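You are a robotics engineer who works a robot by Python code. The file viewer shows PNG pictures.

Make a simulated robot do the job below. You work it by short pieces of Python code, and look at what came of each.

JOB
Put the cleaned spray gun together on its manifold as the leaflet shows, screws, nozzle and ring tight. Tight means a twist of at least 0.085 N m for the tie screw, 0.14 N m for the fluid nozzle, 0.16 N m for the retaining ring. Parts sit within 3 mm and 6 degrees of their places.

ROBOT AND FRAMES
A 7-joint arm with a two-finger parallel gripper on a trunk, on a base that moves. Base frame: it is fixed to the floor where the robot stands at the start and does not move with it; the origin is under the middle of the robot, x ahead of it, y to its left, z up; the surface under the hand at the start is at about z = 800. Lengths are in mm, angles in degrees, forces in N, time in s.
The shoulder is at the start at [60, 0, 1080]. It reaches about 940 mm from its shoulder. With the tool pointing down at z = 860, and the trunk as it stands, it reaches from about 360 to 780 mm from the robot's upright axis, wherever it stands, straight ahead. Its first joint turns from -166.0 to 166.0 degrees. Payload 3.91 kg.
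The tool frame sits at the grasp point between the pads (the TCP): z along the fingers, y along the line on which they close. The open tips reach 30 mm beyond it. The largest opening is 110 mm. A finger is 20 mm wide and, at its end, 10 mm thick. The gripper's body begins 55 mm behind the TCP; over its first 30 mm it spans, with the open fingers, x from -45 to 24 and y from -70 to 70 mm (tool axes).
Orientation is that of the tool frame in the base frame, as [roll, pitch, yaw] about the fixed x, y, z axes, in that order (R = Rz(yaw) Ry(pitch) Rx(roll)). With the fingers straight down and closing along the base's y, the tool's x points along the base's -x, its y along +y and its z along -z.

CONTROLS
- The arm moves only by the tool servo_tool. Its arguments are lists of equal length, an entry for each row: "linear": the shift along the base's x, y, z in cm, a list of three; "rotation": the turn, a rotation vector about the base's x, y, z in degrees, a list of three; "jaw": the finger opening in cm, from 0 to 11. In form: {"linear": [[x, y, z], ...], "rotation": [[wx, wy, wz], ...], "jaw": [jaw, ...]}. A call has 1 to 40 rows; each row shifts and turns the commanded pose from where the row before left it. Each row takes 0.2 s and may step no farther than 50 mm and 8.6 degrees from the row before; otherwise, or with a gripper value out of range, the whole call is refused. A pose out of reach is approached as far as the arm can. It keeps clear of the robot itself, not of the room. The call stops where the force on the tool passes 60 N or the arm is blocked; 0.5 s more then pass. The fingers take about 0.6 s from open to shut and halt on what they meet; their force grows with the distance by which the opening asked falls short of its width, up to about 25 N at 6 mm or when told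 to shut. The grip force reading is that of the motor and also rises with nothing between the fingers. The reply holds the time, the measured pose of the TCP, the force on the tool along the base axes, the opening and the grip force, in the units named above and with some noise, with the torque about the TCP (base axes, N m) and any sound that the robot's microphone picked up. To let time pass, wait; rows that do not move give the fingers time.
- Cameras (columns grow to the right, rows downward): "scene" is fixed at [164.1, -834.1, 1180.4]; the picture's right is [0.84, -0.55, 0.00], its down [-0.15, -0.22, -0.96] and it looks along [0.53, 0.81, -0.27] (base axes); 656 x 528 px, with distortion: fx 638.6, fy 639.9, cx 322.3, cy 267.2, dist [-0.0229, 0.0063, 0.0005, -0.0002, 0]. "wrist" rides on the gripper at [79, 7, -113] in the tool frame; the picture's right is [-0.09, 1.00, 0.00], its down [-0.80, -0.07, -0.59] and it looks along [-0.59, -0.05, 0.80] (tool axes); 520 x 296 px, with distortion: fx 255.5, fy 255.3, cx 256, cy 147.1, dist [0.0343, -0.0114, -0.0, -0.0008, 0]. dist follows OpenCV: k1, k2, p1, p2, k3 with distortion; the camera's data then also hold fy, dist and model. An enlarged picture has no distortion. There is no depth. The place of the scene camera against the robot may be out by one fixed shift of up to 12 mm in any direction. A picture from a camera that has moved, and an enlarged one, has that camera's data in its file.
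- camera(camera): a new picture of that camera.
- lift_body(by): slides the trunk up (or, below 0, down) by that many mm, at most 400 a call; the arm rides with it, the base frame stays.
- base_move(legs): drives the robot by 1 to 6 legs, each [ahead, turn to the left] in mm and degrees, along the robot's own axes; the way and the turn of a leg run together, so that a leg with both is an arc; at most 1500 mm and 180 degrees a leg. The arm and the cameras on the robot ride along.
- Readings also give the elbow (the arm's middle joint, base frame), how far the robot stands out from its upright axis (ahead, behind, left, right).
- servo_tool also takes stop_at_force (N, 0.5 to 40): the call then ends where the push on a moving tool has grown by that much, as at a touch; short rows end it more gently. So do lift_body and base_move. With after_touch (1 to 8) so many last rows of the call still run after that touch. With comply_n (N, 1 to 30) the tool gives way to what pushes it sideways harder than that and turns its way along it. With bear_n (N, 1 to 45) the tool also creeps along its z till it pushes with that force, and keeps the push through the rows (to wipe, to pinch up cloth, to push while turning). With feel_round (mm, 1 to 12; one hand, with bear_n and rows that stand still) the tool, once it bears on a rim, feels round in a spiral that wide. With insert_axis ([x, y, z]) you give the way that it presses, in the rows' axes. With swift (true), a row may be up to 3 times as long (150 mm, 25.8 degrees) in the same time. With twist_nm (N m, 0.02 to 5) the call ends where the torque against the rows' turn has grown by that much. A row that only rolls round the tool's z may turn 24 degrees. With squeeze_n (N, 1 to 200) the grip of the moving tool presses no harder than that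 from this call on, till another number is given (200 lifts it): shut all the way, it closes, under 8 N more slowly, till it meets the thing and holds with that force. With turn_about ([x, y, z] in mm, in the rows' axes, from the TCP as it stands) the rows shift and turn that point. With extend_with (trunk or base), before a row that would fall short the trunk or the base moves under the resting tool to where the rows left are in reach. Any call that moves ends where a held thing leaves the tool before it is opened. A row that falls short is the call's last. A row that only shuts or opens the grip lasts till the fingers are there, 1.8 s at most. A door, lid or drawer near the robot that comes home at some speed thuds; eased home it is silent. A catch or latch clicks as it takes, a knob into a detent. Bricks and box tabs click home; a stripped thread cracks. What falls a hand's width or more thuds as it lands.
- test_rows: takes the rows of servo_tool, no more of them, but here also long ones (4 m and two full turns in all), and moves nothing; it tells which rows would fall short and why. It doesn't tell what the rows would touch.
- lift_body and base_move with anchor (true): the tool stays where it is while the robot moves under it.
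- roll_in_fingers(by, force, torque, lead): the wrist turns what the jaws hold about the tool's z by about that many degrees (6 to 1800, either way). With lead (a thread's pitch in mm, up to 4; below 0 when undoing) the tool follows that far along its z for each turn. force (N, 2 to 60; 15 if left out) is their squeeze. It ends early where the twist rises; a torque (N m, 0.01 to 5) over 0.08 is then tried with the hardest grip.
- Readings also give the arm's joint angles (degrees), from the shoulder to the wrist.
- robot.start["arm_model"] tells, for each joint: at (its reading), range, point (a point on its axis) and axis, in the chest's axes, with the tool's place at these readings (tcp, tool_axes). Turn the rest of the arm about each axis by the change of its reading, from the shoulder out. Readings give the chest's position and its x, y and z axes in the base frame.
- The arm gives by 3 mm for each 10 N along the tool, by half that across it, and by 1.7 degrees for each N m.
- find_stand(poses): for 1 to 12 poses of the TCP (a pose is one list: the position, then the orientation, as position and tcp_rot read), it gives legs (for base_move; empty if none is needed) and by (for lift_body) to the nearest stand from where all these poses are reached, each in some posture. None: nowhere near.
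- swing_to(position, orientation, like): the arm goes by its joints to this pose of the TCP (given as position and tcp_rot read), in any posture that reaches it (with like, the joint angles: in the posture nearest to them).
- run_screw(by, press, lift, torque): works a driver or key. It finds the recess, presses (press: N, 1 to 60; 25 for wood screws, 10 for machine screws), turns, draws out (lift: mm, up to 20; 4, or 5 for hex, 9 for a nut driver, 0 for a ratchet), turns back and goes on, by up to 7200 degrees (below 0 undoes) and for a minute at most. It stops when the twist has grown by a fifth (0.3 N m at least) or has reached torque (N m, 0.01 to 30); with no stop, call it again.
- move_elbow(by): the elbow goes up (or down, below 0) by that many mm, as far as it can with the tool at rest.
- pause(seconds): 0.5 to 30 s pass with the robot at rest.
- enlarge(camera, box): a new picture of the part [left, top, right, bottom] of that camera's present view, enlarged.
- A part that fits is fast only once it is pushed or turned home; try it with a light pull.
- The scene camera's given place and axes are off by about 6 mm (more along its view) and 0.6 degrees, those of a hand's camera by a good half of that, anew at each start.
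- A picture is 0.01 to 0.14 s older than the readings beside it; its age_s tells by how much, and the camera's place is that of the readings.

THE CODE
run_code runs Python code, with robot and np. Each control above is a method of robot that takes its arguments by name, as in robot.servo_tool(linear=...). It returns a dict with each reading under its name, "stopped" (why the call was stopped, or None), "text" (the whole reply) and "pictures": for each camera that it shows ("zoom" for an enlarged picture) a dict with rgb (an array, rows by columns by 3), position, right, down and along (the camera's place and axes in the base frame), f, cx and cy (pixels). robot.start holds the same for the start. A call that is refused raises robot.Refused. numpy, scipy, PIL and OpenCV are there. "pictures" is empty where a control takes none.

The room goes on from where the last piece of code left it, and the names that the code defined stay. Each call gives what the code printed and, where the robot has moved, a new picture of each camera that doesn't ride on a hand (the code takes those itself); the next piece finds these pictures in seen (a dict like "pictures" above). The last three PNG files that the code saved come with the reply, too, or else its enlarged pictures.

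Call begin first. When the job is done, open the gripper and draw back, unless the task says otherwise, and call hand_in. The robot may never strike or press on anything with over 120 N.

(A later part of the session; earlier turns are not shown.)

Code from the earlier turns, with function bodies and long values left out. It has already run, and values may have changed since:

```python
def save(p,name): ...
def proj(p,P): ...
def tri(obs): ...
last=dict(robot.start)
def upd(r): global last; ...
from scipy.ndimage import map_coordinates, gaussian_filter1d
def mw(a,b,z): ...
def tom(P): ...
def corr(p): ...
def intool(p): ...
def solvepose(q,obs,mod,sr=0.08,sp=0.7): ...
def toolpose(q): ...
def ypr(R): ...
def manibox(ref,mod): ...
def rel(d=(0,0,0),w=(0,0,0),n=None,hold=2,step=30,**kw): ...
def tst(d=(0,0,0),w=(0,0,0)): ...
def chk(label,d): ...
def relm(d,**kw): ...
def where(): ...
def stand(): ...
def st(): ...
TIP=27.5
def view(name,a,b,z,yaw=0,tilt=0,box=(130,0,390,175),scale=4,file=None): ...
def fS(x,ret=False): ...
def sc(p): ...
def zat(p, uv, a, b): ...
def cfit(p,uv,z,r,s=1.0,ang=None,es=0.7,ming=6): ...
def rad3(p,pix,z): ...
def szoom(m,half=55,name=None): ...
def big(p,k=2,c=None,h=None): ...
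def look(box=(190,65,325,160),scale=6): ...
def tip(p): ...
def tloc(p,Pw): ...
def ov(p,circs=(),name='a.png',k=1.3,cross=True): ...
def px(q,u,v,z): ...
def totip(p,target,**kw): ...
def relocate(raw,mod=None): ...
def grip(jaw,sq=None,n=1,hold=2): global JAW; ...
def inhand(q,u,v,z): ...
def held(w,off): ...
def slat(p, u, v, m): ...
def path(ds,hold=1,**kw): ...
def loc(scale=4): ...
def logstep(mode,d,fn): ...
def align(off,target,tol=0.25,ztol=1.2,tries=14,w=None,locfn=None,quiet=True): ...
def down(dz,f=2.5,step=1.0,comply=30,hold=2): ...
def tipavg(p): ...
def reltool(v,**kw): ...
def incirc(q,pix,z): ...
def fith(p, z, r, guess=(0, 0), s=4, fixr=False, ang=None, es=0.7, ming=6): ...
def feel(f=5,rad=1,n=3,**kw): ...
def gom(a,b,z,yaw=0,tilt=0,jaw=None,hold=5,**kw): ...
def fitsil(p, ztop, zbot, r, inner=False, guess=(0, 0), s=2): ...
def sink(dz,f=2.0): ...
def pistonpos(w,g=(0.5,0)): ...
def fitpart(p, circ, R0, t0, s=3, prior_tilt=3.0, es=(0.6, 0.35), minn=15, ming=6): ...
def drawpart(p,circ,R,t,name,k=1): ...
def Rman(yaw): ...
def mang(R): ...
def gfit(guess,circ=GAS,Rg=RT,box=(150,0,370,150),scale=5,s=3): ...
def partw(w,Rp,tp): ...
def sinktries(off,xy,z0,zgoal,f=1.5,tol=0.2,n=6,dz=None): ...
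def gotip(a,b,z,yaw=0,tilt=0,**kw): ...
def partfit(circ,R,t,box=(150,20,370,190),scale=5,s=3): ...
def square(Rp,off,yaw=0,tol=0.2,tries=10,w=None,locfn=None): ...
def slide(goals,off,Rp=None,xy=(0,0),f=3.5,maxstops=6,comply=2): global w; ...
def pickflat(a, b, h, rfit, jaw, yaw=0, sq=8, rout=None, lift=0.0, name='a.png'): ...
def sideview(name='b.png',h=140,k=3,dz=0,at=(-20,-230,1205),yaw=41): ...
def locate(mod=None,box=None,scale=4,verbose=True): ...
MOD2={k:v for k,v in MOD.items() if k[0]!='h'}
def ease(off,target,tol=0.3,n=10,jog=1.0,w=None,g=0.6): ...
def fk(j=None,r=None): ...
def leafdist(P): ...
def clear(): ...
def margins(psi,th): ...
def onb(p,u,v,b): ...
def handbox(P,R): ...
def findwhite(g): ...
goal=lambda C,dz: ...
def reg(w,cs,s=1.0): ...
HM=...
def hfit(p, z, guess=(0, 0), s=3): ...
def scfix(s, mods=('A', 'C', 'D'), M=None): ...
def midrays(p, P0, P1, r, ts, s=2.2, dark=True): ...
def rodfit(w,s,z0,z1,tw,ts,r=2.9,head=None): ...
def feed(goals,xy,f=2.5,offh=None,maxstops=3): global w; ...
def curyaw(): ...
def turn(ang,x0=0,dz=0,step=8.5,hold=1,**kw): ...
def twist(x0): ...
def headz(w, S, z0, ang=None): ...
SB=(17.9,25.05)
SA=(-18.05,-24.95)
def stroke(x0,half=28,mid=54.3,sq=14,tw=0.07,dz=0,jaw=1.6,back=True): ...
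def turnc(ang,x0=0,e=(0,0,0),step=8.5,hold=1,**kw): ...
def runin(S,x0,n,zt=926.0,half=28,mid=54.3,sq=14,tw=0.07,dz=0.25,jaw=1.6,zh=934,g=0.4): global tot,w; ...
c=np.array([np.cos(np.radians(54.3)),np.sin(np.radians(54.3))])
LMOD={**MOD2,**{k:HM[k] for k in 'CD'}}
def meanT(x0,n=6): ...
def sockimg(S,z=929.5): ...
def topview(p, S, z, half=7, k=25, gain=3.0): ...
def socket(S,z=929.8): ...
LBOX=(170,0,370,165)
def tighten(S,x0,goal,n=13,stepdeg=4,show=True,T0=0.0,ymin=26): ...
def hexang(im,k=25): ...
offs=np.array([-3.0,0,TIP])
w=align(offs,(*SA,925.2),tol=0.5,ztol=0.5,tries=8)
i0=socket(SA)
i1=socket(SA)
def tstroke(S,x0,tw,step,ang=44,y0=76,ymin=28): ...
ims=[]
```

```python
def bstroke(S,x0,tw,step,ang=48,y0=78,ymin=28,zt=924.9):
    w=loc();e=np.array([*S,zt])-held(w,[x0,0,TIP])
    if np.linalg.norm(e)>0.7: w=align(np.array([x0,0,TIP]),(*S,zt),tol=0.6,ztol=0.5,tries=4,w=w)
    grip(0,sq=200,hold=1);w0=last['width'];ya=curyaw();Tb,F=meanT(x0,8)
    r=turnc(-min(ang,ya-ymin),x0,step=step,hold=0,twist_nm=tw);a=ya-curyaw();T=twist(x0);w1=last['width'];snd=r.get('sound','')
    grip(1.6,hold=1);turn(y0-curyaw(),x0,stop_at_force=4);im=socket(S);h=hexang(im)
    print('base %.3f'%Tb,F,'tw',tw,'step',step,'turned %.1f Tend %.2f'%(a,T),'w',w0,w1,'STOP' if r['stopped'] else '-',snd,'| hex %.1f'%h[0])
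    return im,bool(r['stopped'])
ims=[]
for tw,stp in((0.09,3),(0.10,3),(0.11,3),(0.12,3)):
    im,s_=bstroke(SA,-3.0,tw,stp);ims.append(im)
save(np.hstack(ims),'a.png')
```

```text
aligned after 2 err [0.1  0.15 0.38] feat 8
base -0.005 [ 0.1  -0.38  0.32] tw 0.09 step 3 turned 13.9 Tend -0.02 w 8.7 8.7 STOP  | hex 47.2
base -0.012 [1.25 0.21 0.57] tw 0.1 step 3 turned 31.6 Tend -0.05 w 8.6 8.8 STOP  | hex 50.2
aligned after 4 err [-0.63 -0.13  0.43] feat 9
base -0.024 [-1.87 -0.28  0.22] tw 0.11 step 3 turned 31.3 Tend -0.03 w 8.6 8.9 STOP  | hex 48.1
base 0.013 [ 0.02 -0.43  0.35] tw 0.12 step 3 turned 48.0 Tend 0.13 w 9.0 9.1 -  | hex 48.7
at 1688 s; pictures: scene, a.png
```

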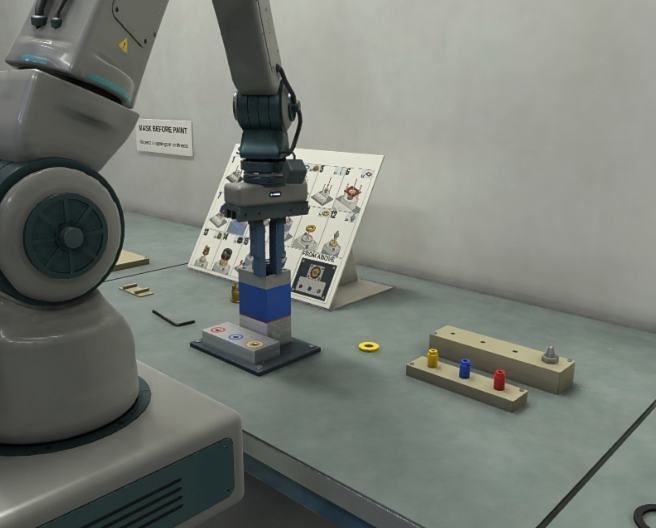

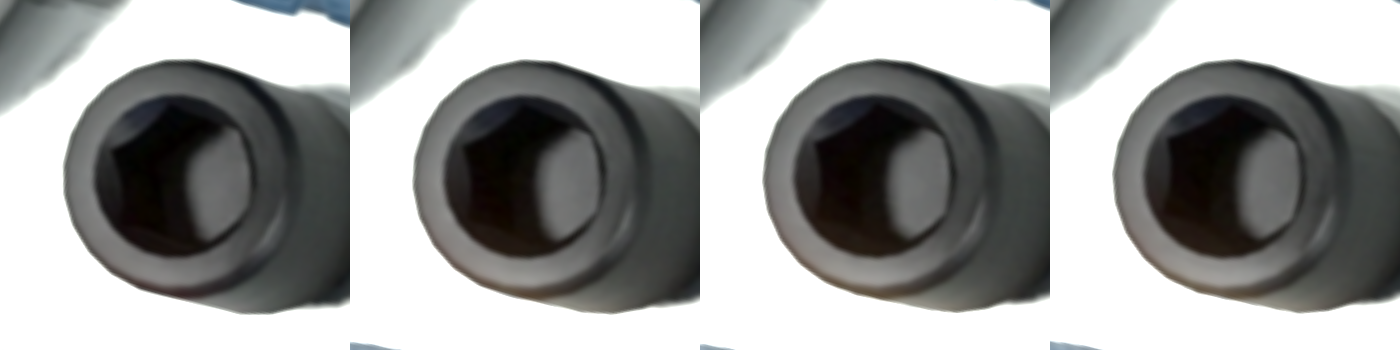

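```python
from scipy.ndimage import map_coordinates,gaussian_filter
def hexang(im,k=25,side=None):
    g=im.astype(float).mean(2);c0=np.array(g.shape[::-1])/2
    gs=gaussian_filter(np.log(g+8),1.2);th=np.radians(np.arange(360.));best=None
    ring=lambda c,r: map_coordinates(gs,[c[1]+r*k*np.sin(th),c[0]+r*k*np.cos(th)],order=1)
    for dx in range(-16,17,1):
        for dy in range(-16,17,1):
            c=c0+[dx,dy];s=(ring(c,3.35)-ring(c,3.05)).mean()
            if best is None or s>best[0]: best=(s,c)
    c=best[1];v=np.mean([ring(c,r) for r in(2.65,2.75,2.85)],0)
    v=gaussian_filter1d(v,2,mode='wrap')-gaussian_filter1d(v,12,mode='wrap')
    a0=HEXSIDE if side is None else side;wt=np.clip(np.cos(th-np.radians(a0))*1.5+0.4,0,1)
    sc_=(v*wt).reshape(6,60).sum(0);return float(sc_.argmin()),float(sc_.min()),c
HEXSIDE=215
print([hexang(i)[:2] for i in [i0,i1]+ims])
ims=[]
for k in range(5):
    im,s_=bstroke(SA,-3.5,0.14,4,ang=54,y0=82,ymin=27);ims.append(im)
save(np.hstack(ims[1:]),'a.png')
```

```text
[(7.0, -0.7697339121836069), (12.0, -0.6575201043774576), (23.0, -0.7080482969975987), (27.0, -0.7399034892553351), (29.0, -0.6804359613856574), (34.0, -0.663278399282325)]
base -0.004 [-1.91 -0.89  0.7 ] tw 0.14 step 4 turned 51.1 Tend 0.07 w 8.9 9.0 -  | hex 37.0
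aligned after 3 err [-0.31 -0.36 -0.06] feat 8
base 0.000 [ 0.07 -0.3   0.32] tw 0.14 step 4 turned 53.8 Tend 0.06 w 9.1 9.1 -  | hex 41.0
aligned after 1 err [ 0.07  0.15 -0.48] feat 9
base -0.000 [ 0.3  -0.54  0.65] tw 0.14 step 4 turned 36.0 Tend 0.02 w 8.9 7.7 STOP  | hex 42.0
base 0.021 [ 1.38 -0.06  0.46] tw 0.14 step 4 turned 37.7 Tend 0.04 w 9.0 7.7 STOP  | hex 43.0
aligned after 4 err [ 0.1  -0.41 -0.15] feat 8
base 0.012 [ 0.41 -0.59  0.42] tw 0.14 step 4 turned 53.8 Tend 0.09 w 8.7 8.7 -  | hex 44.0
at 1744 s; pictures: scene, a.png
```

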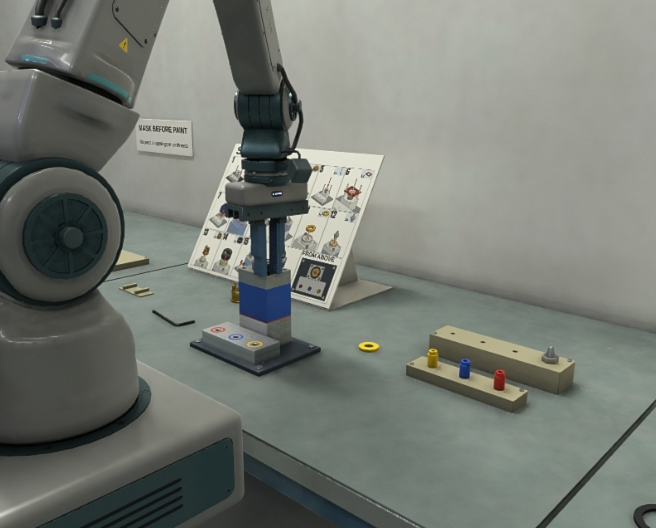

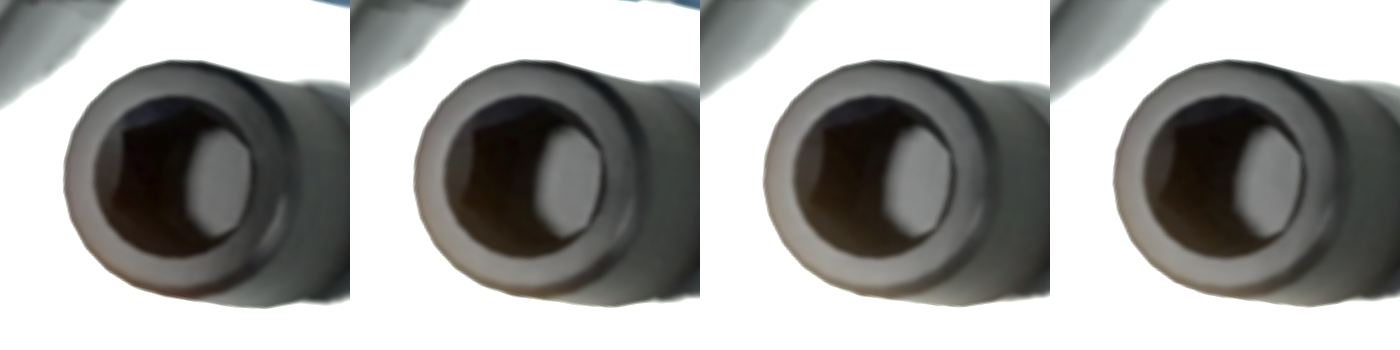

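```python
def toscrew(S,x0):
    global w,LMOD,LBOX
    turn(54.3-curyaw(),np.sign(-x0)*3.5,stop_at_force=4)
    relm((0,0,47),step=15,hold=1,stop_at_force=5)
    t=np.array(S)+x0*c;gom(*t,1000,54.3,0,step=20,hold=3)
    LMOD={**MOD2,**{k:HM[k] for k in 'CD'}};LBOX=(170,0,370,165)
    o=np.array([x0,0,TIP]);w=loc();print(held(w,o),list(w['obs']))
    e=np.array([*S,940])-held(w,o);relm(e,step=8,hold=3);w=align(o,(*S,939),tol=0.6,ztol=1.5,tries=5)
    sink(held(w,o)[2]-925.4,2.5);w=loc();print(held(w,o),list(w['obs']))
    turn(27.7,x0,stop_at_force=3);w=loc();print(held(w,o),curyaw(),list(w['obs']))
# first see where the head lies now, from the rings only
LM0=LMOD;w=locate(MOD2,box=(170,0,370,165),scale=5);reg(w,{'D':HM['D']})
toscrew(SB,3.5);im=socket(SB);print(hexang(im));save(im,'b.png');save(w,'a.png');print(last['trunk travel left (down, up)'])
```

```text
loc [-18.01 -29.06 952.59] [95.81 -0.42  0.61] e [-0.09 -0.03 -0.02 -0.62  0.04 -0.95] rms 0.04 ['yo', 'bo', 'ro', 'yi', 'bi', 'ri', 'rv3']
D [ 17.96 -25.12 924.05   3.37  60.     0.02]
[ 19.81  23.64 971.57] ['ro', 'ri', 'rv2', 'rv4', 'C', 'D']
aligned after 3 err [-0.4  -0.11 -1.25] feat 5
[ 18.34  25.18 925.57] ['ro', 'ri', 'C', 'D']
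[ 17.54  23.87 925.01] 81.7585409540016 ['bo', 'ro', 'bi', 'ri', 'rv2', 'C', 'D']
(18.0, -0.08659586404983852, array([170., 181.]))
[-499.0, 111.0]
at 1756 s; pictures: scene, b.png, a.png
```

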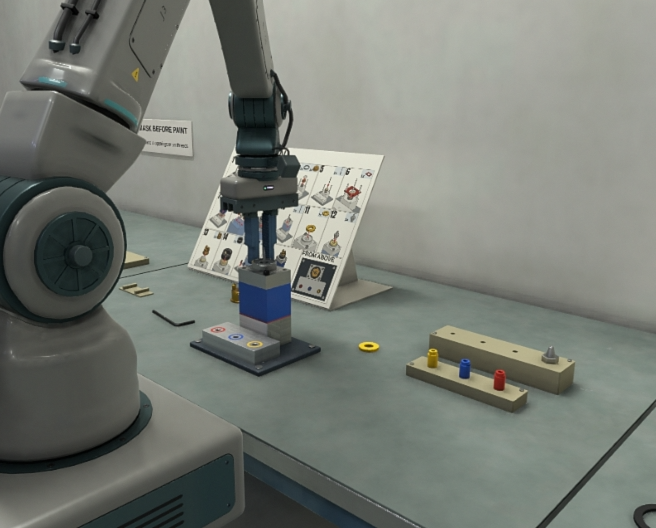

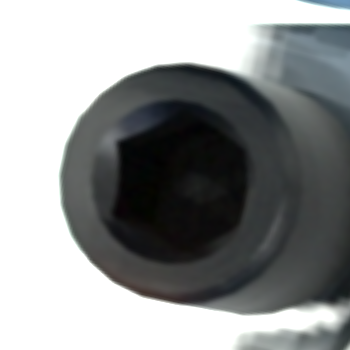

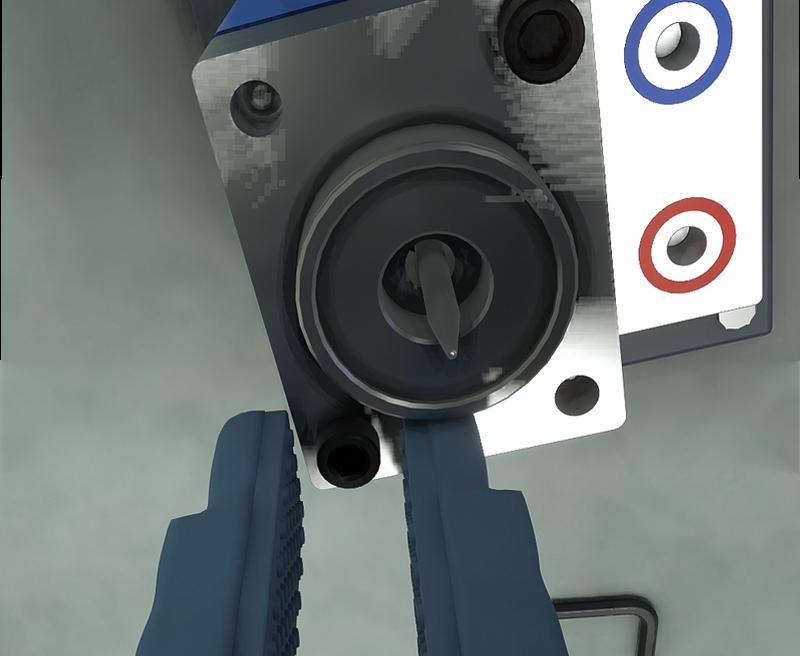

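```python
ims=[im]
for k in range(7):
    im,s_=bstroke(SB,3.5,0.14,4,ang=54,y0=82,ymin=27);ims.append(im)
save(np.vstack([np.hstack(ims[:4]),np.hstack(ims[4:])]),'a.png')
```

```text
aligned after 4 err [-0.38  0.64  0.66] feat 7
base -0.008 [-0.25 -0.19  0.12] tw 0.14 step 4 turned 53.5 Tend 0.06 w 8.8 8.7 -  | hex 11.0
aligned after 4 err [-0.34  0.31 -0.81] feat 7
base 0.012 [-1.94 -0.48  0.07] tw 0.14 step 4 turned 53.7 Tend 0.10 w 9.0 8.8 -  | hex 13.0
aligned after 4 err [ 0.35 -0.13 -0.41] feat 7
base 0.032 [ 0.19 -0.15  0.49] tw 0.14 step 4 turned 54.1 Tend 0.09 w 8.9 8.6 -  | hex 0.0
aligned after 1 err [ 0.12  0.16 -0.08] feat 7
base 0.007 [-0.56 -0.42  0.13] tw 0.14 step 4 turned 53.8 Tend 0.06 w 8.6 8.5 -  | hex 23.0
aligned after 2 err [-0.15  0.17 -0.24] feat 5
base -0.011 [-1.12  0.12  0.27] tw 0.14 step 4 turned 20.5 Tend 0.09 w 8.6 8.4 -  | hex 8.0
aligned after 4 err [-0.98 -0.53  0.16] feat 7
base 0.009 [-2.69  1.05  0.4 ] tw 0.14 step 4 turned 54.1 Tend 0.04 w 8.2 8.1 -  | hex 13.0
aligned after 2 err [-0.05  0.16  0.11] feat 7
base 0.029 [-1.02 -0.5   0.23] tw 0.14 step 4 turned 53.9 Tend 0.06 w 8.6 8.7 -  | hex 18.0
at 1842 s; pictures: scene, a.png
```

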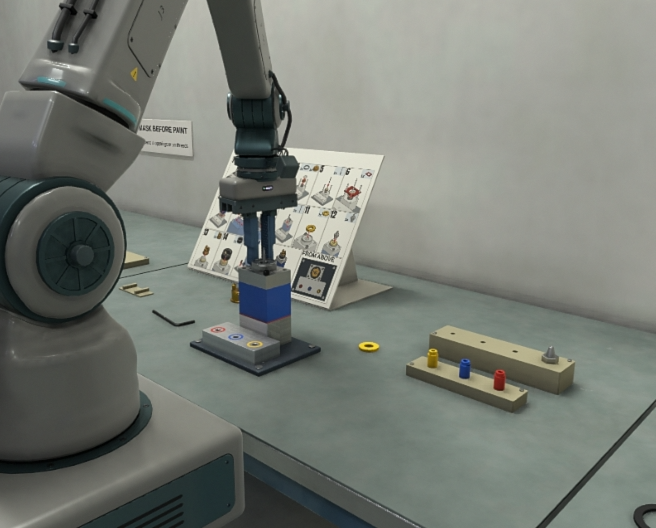

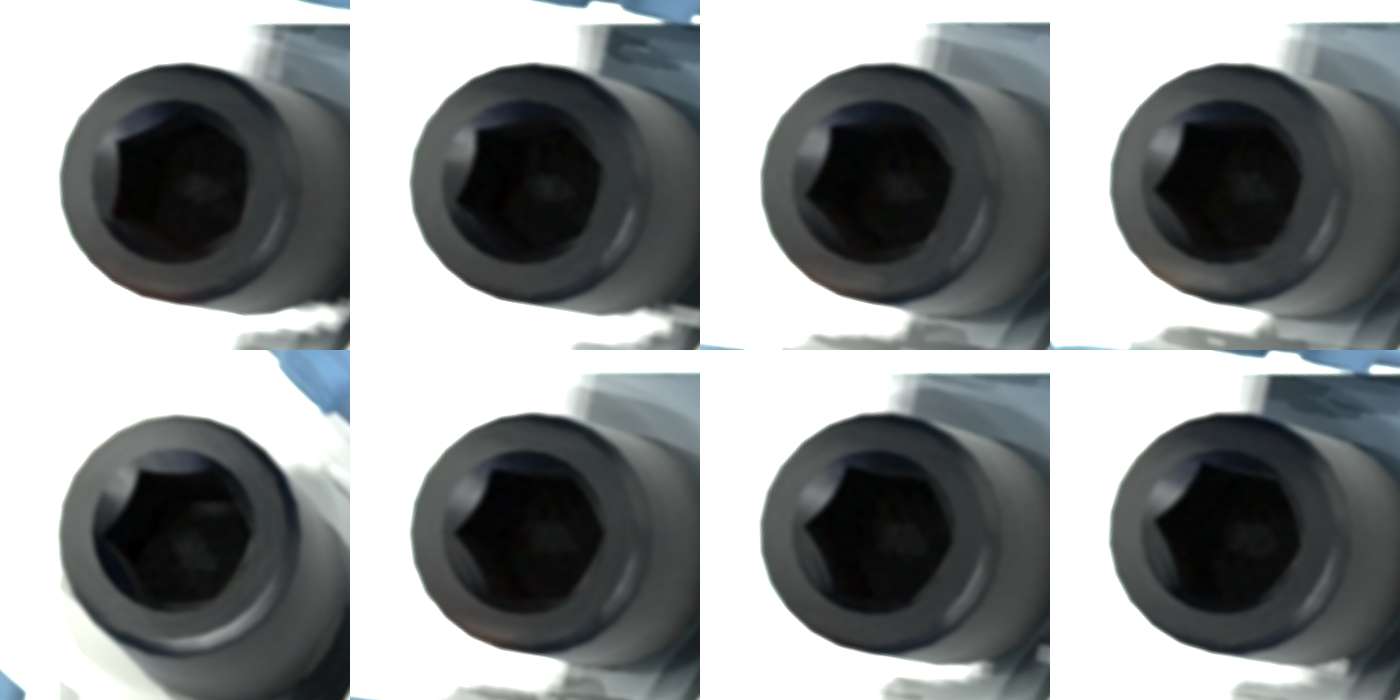

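```python
ims=[im]
for k in range(7):
    im,s_=bstroke(SB,3.5,0.14,4,ang=54,y0=82,ymin=27,zt=925.0);ims.append(im)
save(np.vstack([np.hstack(ims[:4]),np.hstack(ims[4:])]),'a.png')
```

```text
aligned after 4 err [-0.33 -0.27 -0.8 ] feat 7
base 0.008 [-2.07  0.41  2.99] tw 0.14 step 4 turned 12.0 Tend 0.02 w 8.0 7.9 STOP  | hex 6.0
aligned after 4 err [-1.06  1.15  0.75] feat 7
base -0.015 [-3.52 -0.46  0.9 ] tw 0.14 step 4 turned 54.0 Tend -0.00 w 8.3 8.6 -  | hex 13.0
aligned after 1 err [ 0.28 -0.1  -0.17] feat 7
base -0.020 [ 0.36 -0.32  0.51] tw 0.14 step 4 turned 53.9 Tend 0.05 w 8.3 9.2 -  | hex 16.0
base -0.009 [-0.66 -0.58  0.34] tw 0.14 step 4 turned 53.9 Tend -0.01 w 8.8 9.2 -  | hex 16.0
aligned after 4 err [ 0.52 -0.28  0.  ] feat 7
base -0.027 [2.1  1.69 0.7 ] tw 0.14 step 4 turned 53.8 Tend 0.08 w 8.7 9.3 -  | hex 55.0
base -0.007 [-1.26 -0.64 -0.08] tw 0.14 step 4 turned 53.8 Tend 0.04 w 9.1 9.2 -  | hex 15.0
base 0.000 [-1.3  -1.48  0.02] tw 0.14 step 4 turned 53.9 Tend 0.09 w 8.9 8.9 -  | hex 15.0
at 1922 s; pictures: scene, a.png
```

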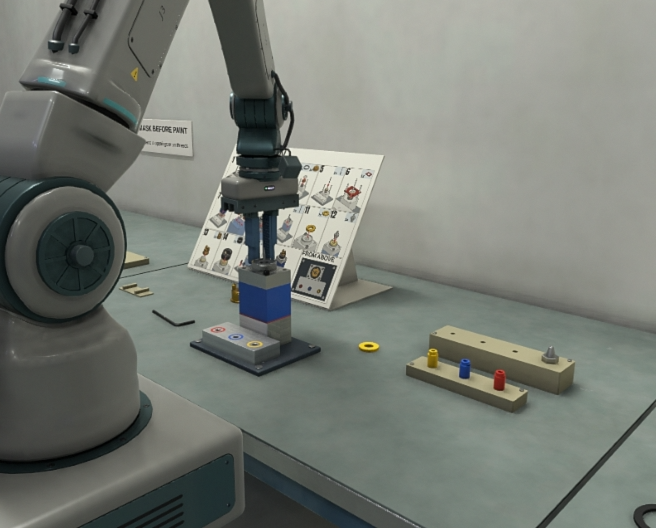

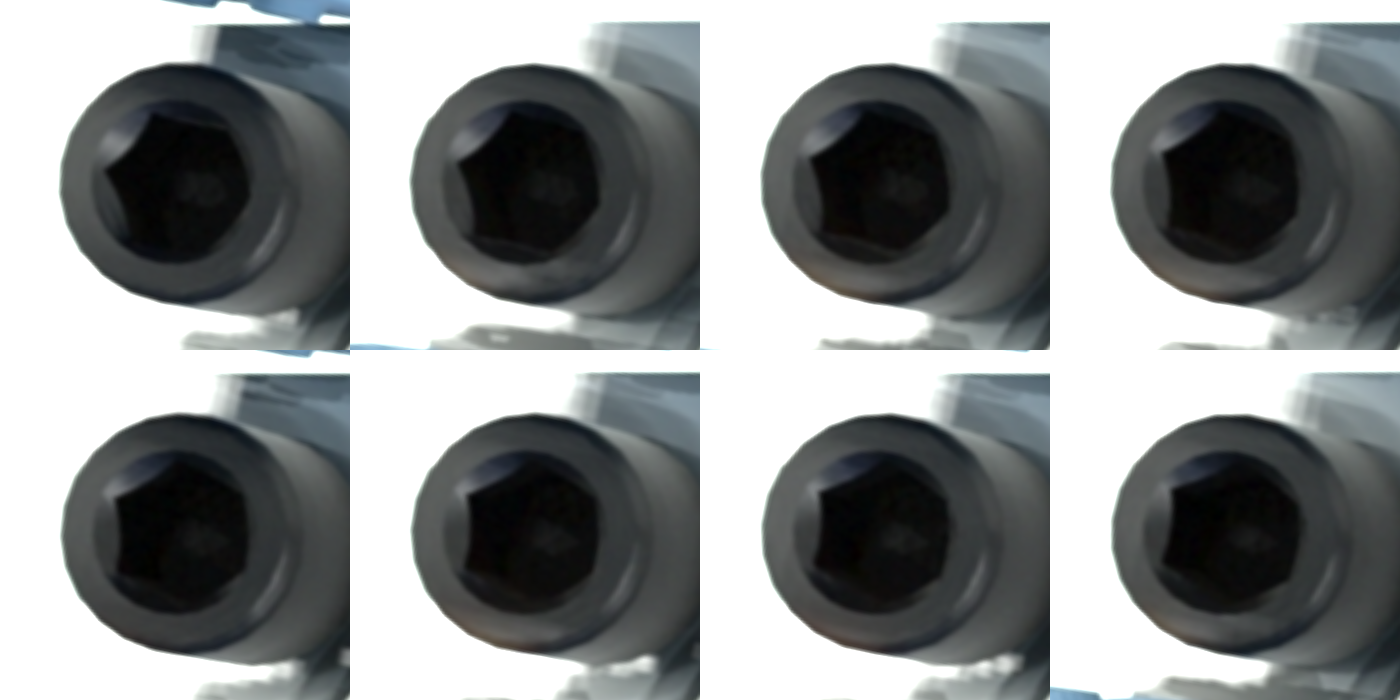

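```python
ims=[im]
for k in range(2):
    im,s_=bstroke(SB,3.5,0.105,2.5,ang=54,y0=82,ymin=27,zt=925.2);ims.append(im)
toscrew(SA,-3.5);im=socket(SA);print(hexang(im));ims2=[im]
for k in range(2):
    im,s_=bstroke(SA,-3.5,0.105,2.5,ang=54,y0=82,ymin=27,zt=925.2);ims2.append(im)
save(np.vstack([np.hstack(ims),np.hstack(ims2)]),'a.png')
```

```text
aligned after 4 err [ 0.3   0.05 -0.24] feat 7
base 0.010 [ 0.32 -0.38  0.46] tw 0.105 step 2.5 turned 48.3 Tend -0.01 w 9.1 9.0 STOP  | hex 53.0
aligned after 4 err [ 0.58 -0.51  0.2 ] feat 7
base 0.001 [1.84 0.16 0.36] tw 0.105 step 2.5 turned 52.1 Tend -0.05 w 9.2 9.2 STOP  | hex 49.0
[-16.88 -25.47 971.35] ['yo', 'bo', 'ro', 'yi', 'bi', 'ri', 'rv2', 'rv3']
aligned after 0 err [ 0.3   0.2  -0.66] feat 8
[-18.88 -25.21 926.09] ['yo', 'bo', 'ro', 'yi', 'bi', 'ri', 'rv2', 'rv3']
[-17.36 -25.04 925.65] 82.05854095400167 ['yo', 'bo', 'ro', 'yi', 'bi', 'ri', 'rv2', 'rv3', 'D']
(44.0, -0.49332987888922897, array([176., 176.]))
aligned after 4 err [ 1.25 -0.68 -0.06] feat 8
base 0.007 [1.88 2.02 1.69] tw 0.105 step 2.5 turned 38.6 Tend -0.02 w 8.7 7.8 STOP  | hex 46.0
aligned after 1 err [ 0.2  -0.28  0.4 ] feat 8
base 0.012 [-0.05 -0.43  0.29] tw 0.105 step 2.5 turned 53.6 Tend 0.12 w 8.9 8.8 -  | hex 48.0
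at 1993 s; pictures: scene, a.png
```

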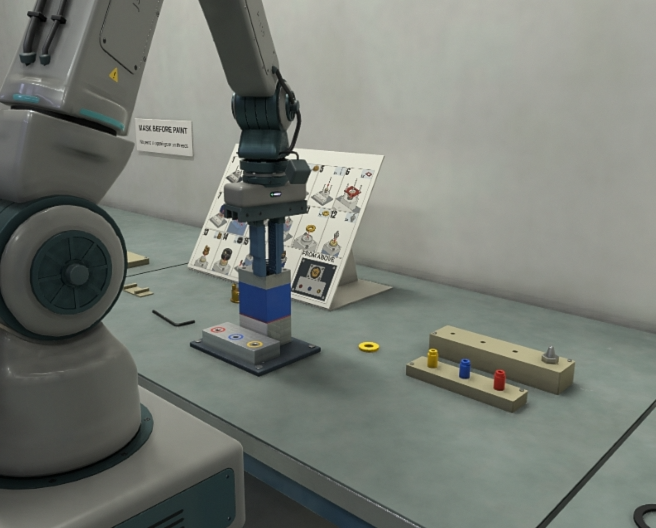

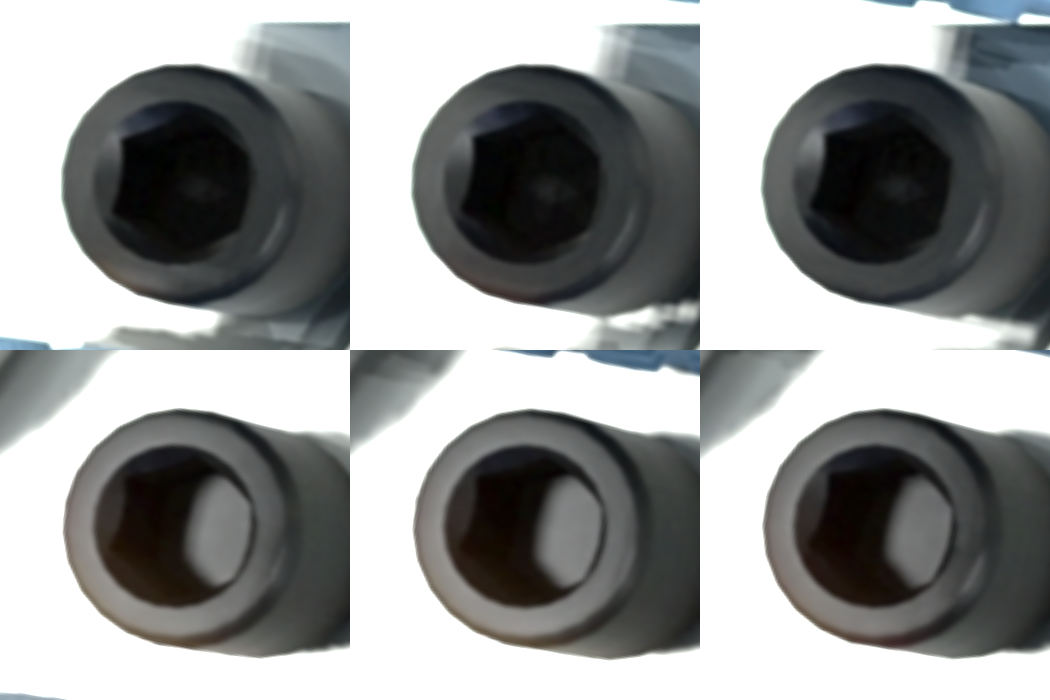

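```python
turn(54.3-curyaw(),-3.5,stop_at_force=4);upd(robot.lift_body(by=75))
gom(-15,0,1015,0,0,jaw=5.0)
HC2={'C':HM['C'],'D':HM['D'],'T':HM['T']}
w=locate(MOD2,box=(160,0,360,170),scale=5);Ra=reg(w,HC2);save(w,'a.png');wa=w
save(big(szoom((0,0,910)),2,(0,0,905),220),'b.png')
gom(15,0,1015,0,-8);w=locate(MOD2,box=(160,0,360,170),scale=5);Rb=reg(w,HC2);wb=w
gom(-60,0,1015,0,0);w=locate(MOD2,box=(160,20,360,190),scale=5);Rc=reg(w,HC2);wc=w
for k in HC2:
    P,res=tri([(ww,*proj(ww,mw(*RR[k][:3]))) for ww,RR in((wa,Ra),(wb,Rb),(wc,Rc)) if k in RR]);print(k,tom(P),res)
```

```text
loc [ -12.95   -1.07 1015.13] [13.54  0.01 -0.18] e [ 0.    0.03 -0.03  0.29 -0.2  -0.99] rms 0.04 ['yo', 'bo', 'yi', 'bi', 'rv3', 'rv4']
C [-18.06  25.27 924.05   3.38  60.     0.02]
D [ 17.7  -24.74 924.05   3.36  60.     0.03]
T [ -0.17   0.26 934.05   7.64  54.     0.02]
loc [  14.34   -3.83 1014.3 ] [14.06 -7.76  0.38] e [-0.    0.03  0.01 -0.22 -0.56 -0.67] rms 0.05 ['yo', 'yi', 'rv3', 'rv4']
C [-17.8   25.16 924.05   3.38  59.     0.02]
D [ 17.92 -24.86 924.05   3.37  60.     0.02]
T [  0.04   0.14 934.05   7.65  60.     0.02]
loc [ -57.71    2.54 1011.97] [13.6  -0.   -0.36] e [-0.09 -0.06 -0.04  1.49 -0.25 -0.66] rms 0.04 ['yo', 'bo', 'ro', 'yi', 'bi', 'ri', 'rv1', 'rv2']
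C [-18.01  25.33 924.05   3.36  60.     0.03]
D [ 17.68 -24.68 924.05   3.35  60.     0.04]
T [ -0.14   0.32 934.05   7.64  54.     0.04]
C [-17.77  25.3  923.52] [0.1, 0.09, 0.09]
D [ 18.07 -24.85 923.47] [0.06, 0.09, 0.07]
T [  0.12   0.23 933.6 ] [0.07, 0.09, 0.08]
at 2001 s; pictures: scene, a.png, b.png
```

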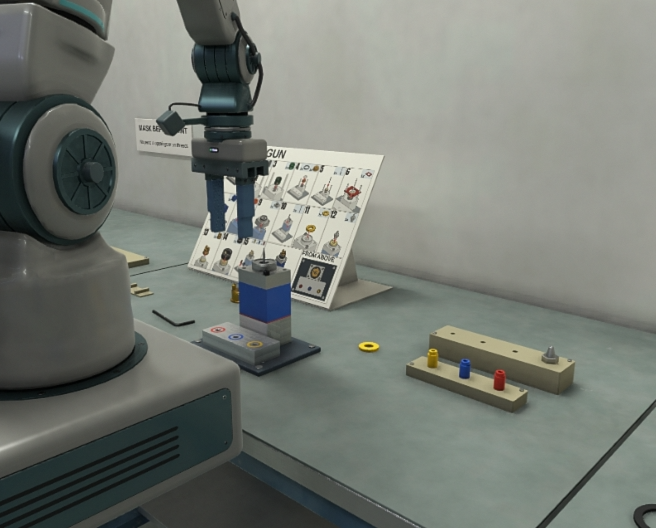

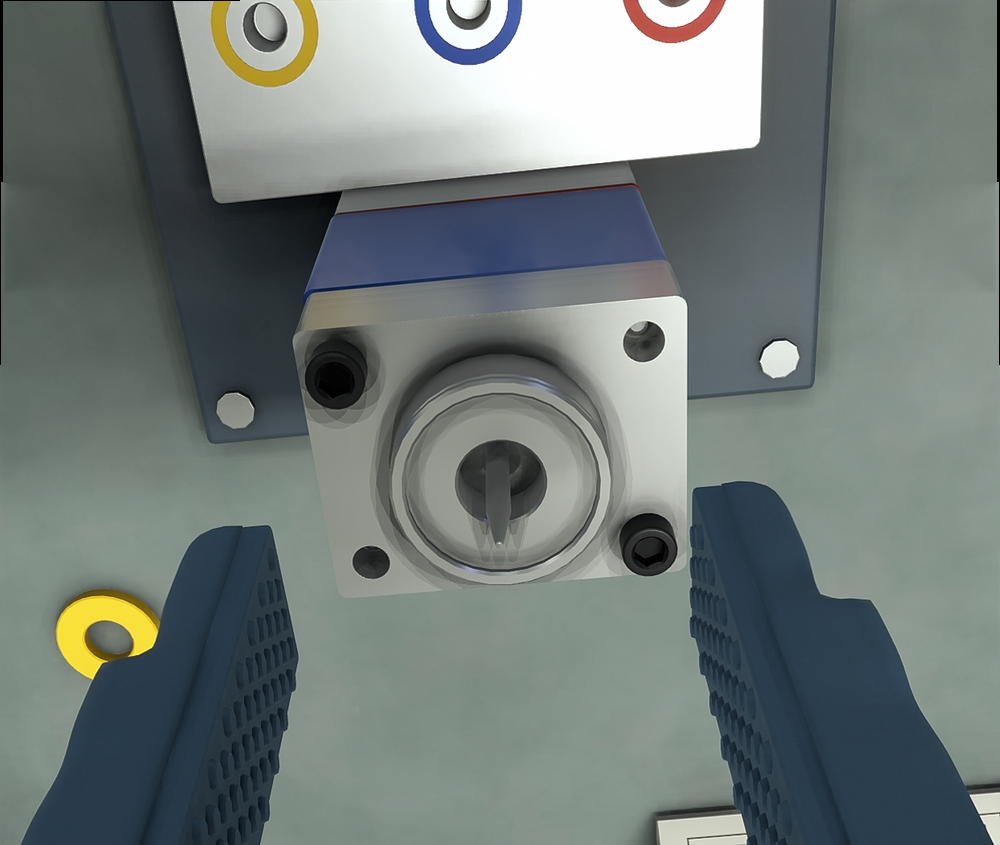

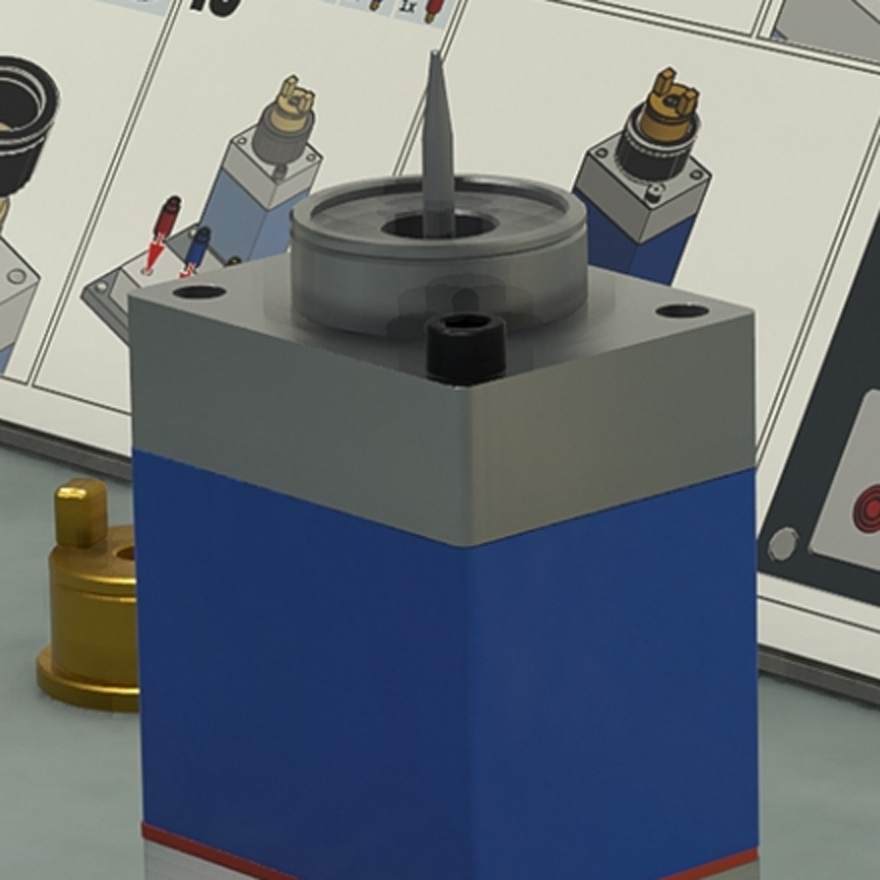

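```python
ZH=923.6
HC2={'C':(-18,25.2,ZH,3.37),'D':(18,-24.8,ZH,3.36),'T':(0,0.2,ZH+10,7.65)}
RR=[reg(ww,HC2) for ww in(wa,wb,wc)]
for k in HC2: HM[k]=tuple(np.mean([r[k][:4] for r in RR],0))
HM.pop('A');HM.pop('B');print(HM)
gom(99.1,-123.8,1000,0,jaw=5.0,hold=0)
p,f=pickflat(99.1,-123.8,4.5,7.15,4.6)
print(fith(p,TIP-4.5,15.3,guess=f[:2],s=1.5))
save(big(szoom((99.1,-123.8,806)),3,(99.1,-123.8,810),140),'b.png')
```

```text
C [-17.9   25.31 923.6    3.39  60.     0.02]
D [ 17.94 -24.81 923.6    3.36  60.     0.03]
T [  0.04   0.25 933.6    7.66  54.     0.02]
C [-17.74  25.21 923.6    3.38  59.     0.02]
D [ 18.06 -24.91 923.6    3.38  60.     0.02]
T [  0.15   0.14 933.6    7.66  60.     0.02]
C [-17.75  25.37 923.6    3.36  60.     0.03]
D [ 18.01 -24.75 923.6    3.36  60.     0.04]
T [  0.17   0.29 933.6    7.65  55.     0.05]
{'C': (np.float64(-17.79468902169137), np.float64(25.297541294741126), np.float64(923.6), np.float64(3.3786323974559793)), 'D': (np.float64(18.0034594620659), np.float64(-24.824021646919235), np.float64(923.6), np.float64(3.3683786948216494)), 'T': (np.float64(0.11741074240575855), np.float64(0.22726524652397037), np.float64(933.6), np.float64(7.6581932022715735))}
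817.2857355224957 [ 1.02  0.06 38.89  7.18 60.    0.02]
808.3064451701298 [ 0.87  0.02 29.91  7.19 60.    0.03]
STOPPED the force on the tool changed by as much as was asked; the commanded pose is now
[  98.73 -123.86  802.33] [ 0.66  0.34 23.    7.15 59.    0.02]
t 2010.2 m [  98.78 -123.53  830.1 ] ypr [-0.14  0.3  -0.  ] F [0.2, 0.4, 1.3] [0.02, 0.4, 0.63] T [0.01, 0.03, 0.03] w 45.8 g 0.0 
[ 0.66  0.34 23.   15.43 55.    0.04]
at 2010 s; pictures: scene, a.png, b.png
```

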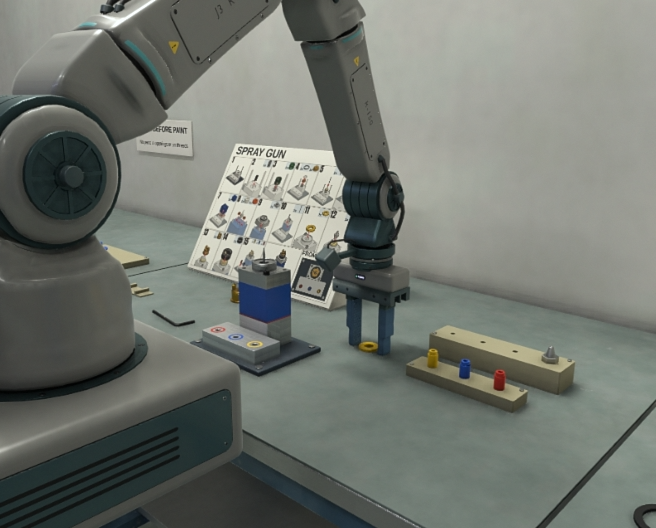

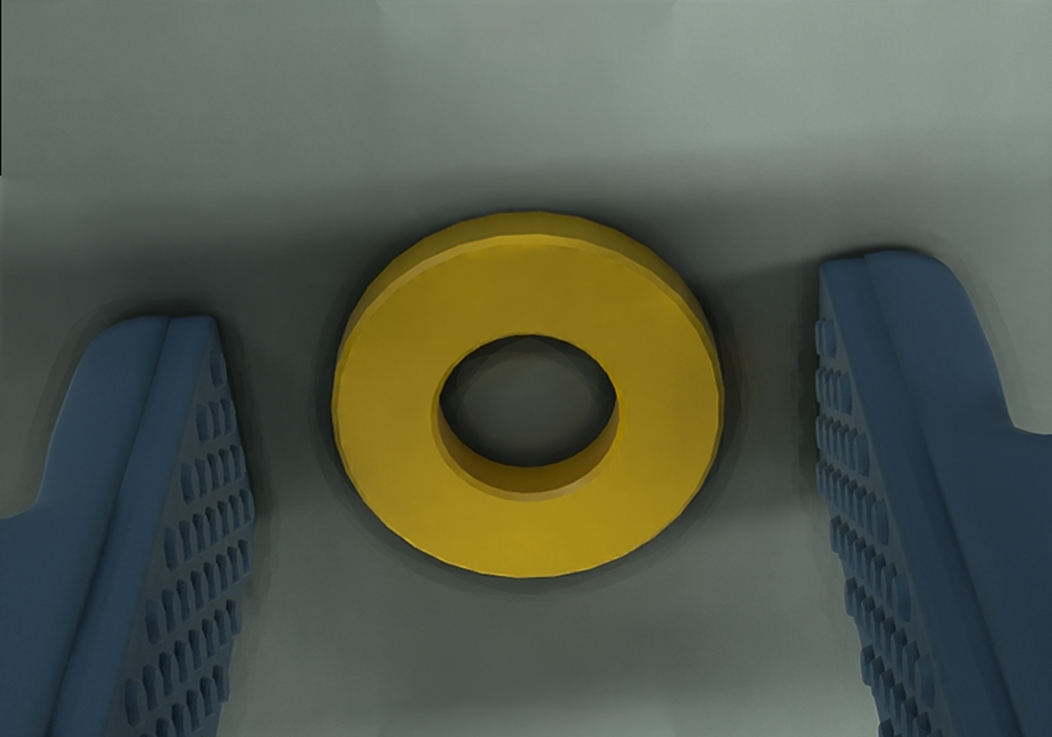

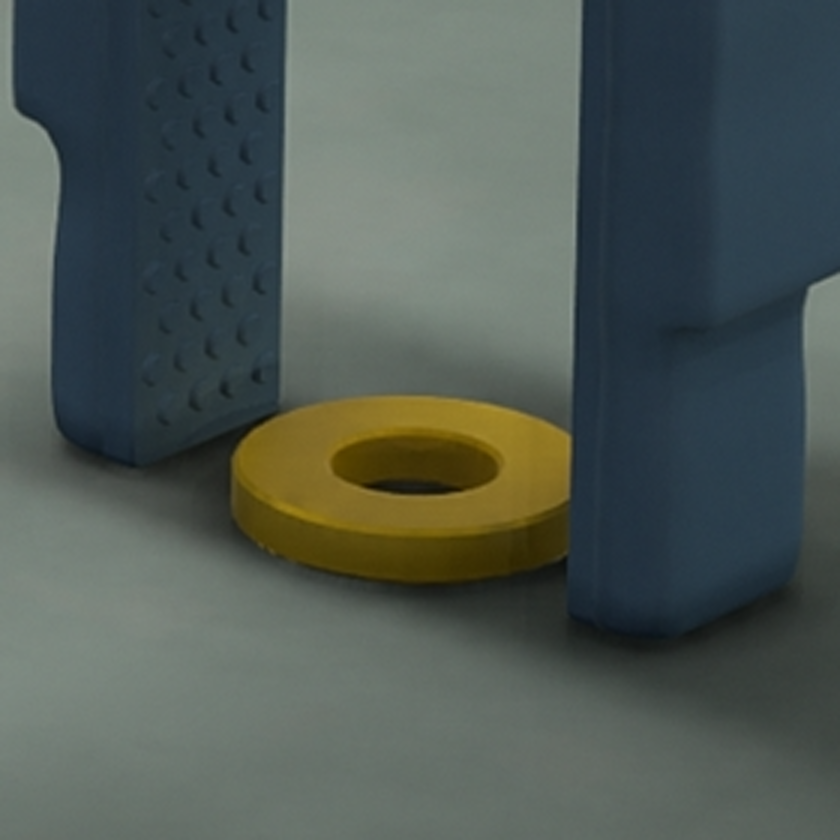

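```python
z0=last['position'][2];upd(robot.lift_body(by=1.3));upd(robot.pause(seconds=0.5));print(last['position'][2]-z0)
p=look();print(fith(p,TIP-4.5,7.15,s=3),fith(p,TIP-4.5,15.4,s=3))
grip(3.5,hold=0);grip(0,sq=9,hold=3);st()
upd(robot.lift_body(by=25));p=look();st()
for z in (23.0,24.0,25.0): print(z,fith(p,z,7.15,s=3),fith(p,z,15.4,s=3))
save(p,'a.png');m=tip(p);save(big(szoom(m),3,m,140),'b.png')
```

```text
1.5
[ 1.21  0.3  23.    7.1  59.    0.03] [ 1.22  0.3  23.   15.32 55.    0.03]
t 2013.1 m [  98.68 -123.1   831.1 ] ypr [-0.14  0.3  -0.  ] F [0.2, -0.1, 0.1] [0.01, -0.23, 0.54] T [0.03, -0.03, 0.01] w 30.2 g 7.2 
t 2014.2 m [  99.02 -123.39  856.5 ] ypr [-0.14  0.3  -0.  ] F [-0.3, -0.6, 0.1]  T [0.0, 0.04, -0.03] w 30.2 g 7.6 
23.0 [ 1.9   0.13 23.    7.08 57.    0.02] [ 1.89  0.14 23.   15.23 58.    0.04]
24.0 [ 1.34  0.09 24.    7.13 57.    0.02] [ 1.33  0.09 24.   15.34 57.    0.04]
25.0 [ 0.78  0.04 25.    7.18 57.    0.02] [ 0.77  0.05 25.   15.45 58.    0.04]
at 2014 s; pictures: scene, a.png, b.png
```

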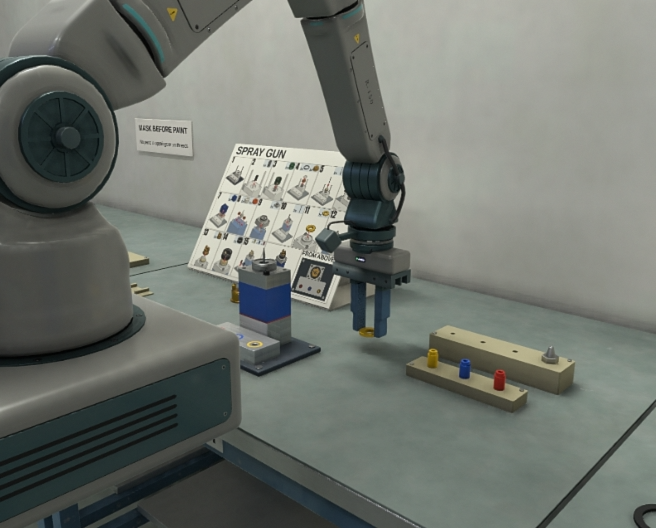

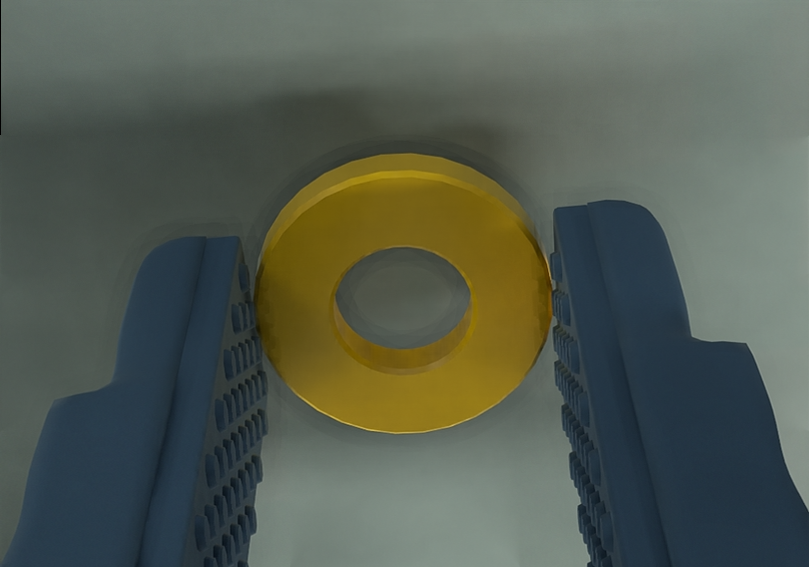

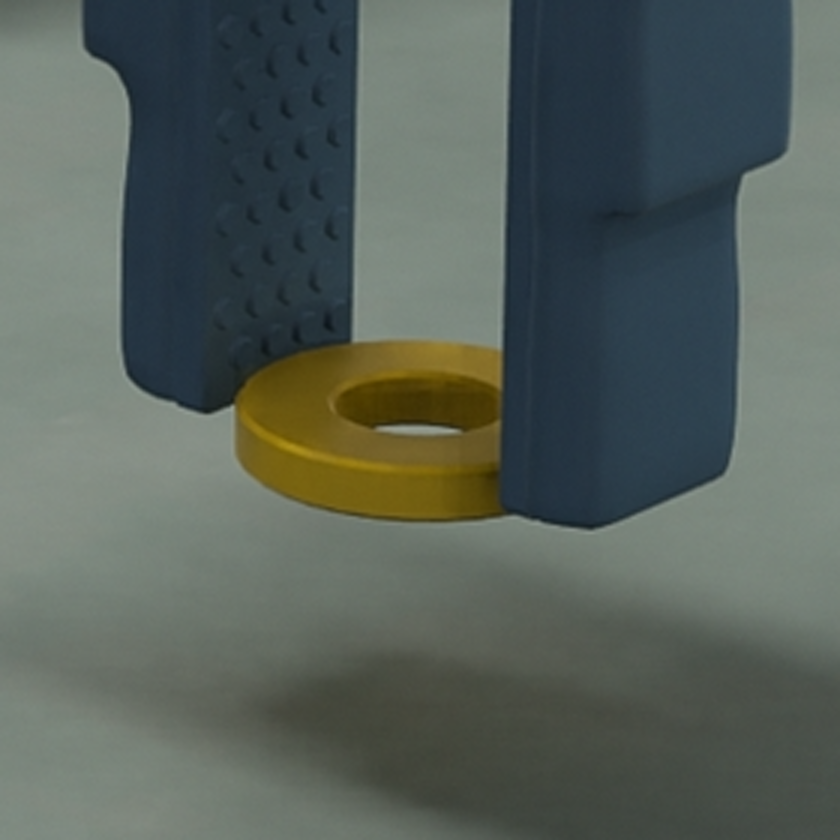

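```python
relm((0,0,150),step=30,hold=0);gom(0.8,0.2,1005,0,0)
LMOD={**MOD2,**{k:HM[k] for k in 'CD'}};LBOX=(165,0,355,160)
off=np.array([0.7,0.05,29.2]);G=(0.12,0.22)
w=align(off,(*G,963),tol=0.8,ztol=2,tries=4);print(list(w['obs']))
relm((0,0,938.5-held(w,off)[2]),step=4,hold=3,stop_at_force=2)
w=align(off,(*G,937.3),tol=0.2,ztol=0.7,tries=25);print(list(w['obs']))
tp=held(w,off);P,R=toolpose(w);tt=held(w,off-[0,0,4.0]);print(fith(w,25.2,7.18,s=2),fith(w,25.2,15.48,s=2))
s=scfix(szoom(tp,55),mods=('C','D'))[0];ov(big(s,4,tp,120),[(*tt,15.5),(*tp,15.5),(*G,ZH+12,18)],'b.png',k=1)
ov(w,[(*tt,15.5),(*G,ZH+12,18),(*G,ZH+12,16)],'a.png',k=1.3)
```

```text
aligned after 4 err [ 0.08 -0.84 -1.63] feat 3
['rv3', 'rv4', 'C']
aligned after 25 err [-0.72 -0.44  0.22] feat 3
['rv3', 'rv4', 'C']
[ 0.75  0.05 25.2   7.2  49.    0.06] [ 0.77  0.07 25.2  15.4  46.    0.08]
at 2046 s; pictures: scene, b.png, a.png
```

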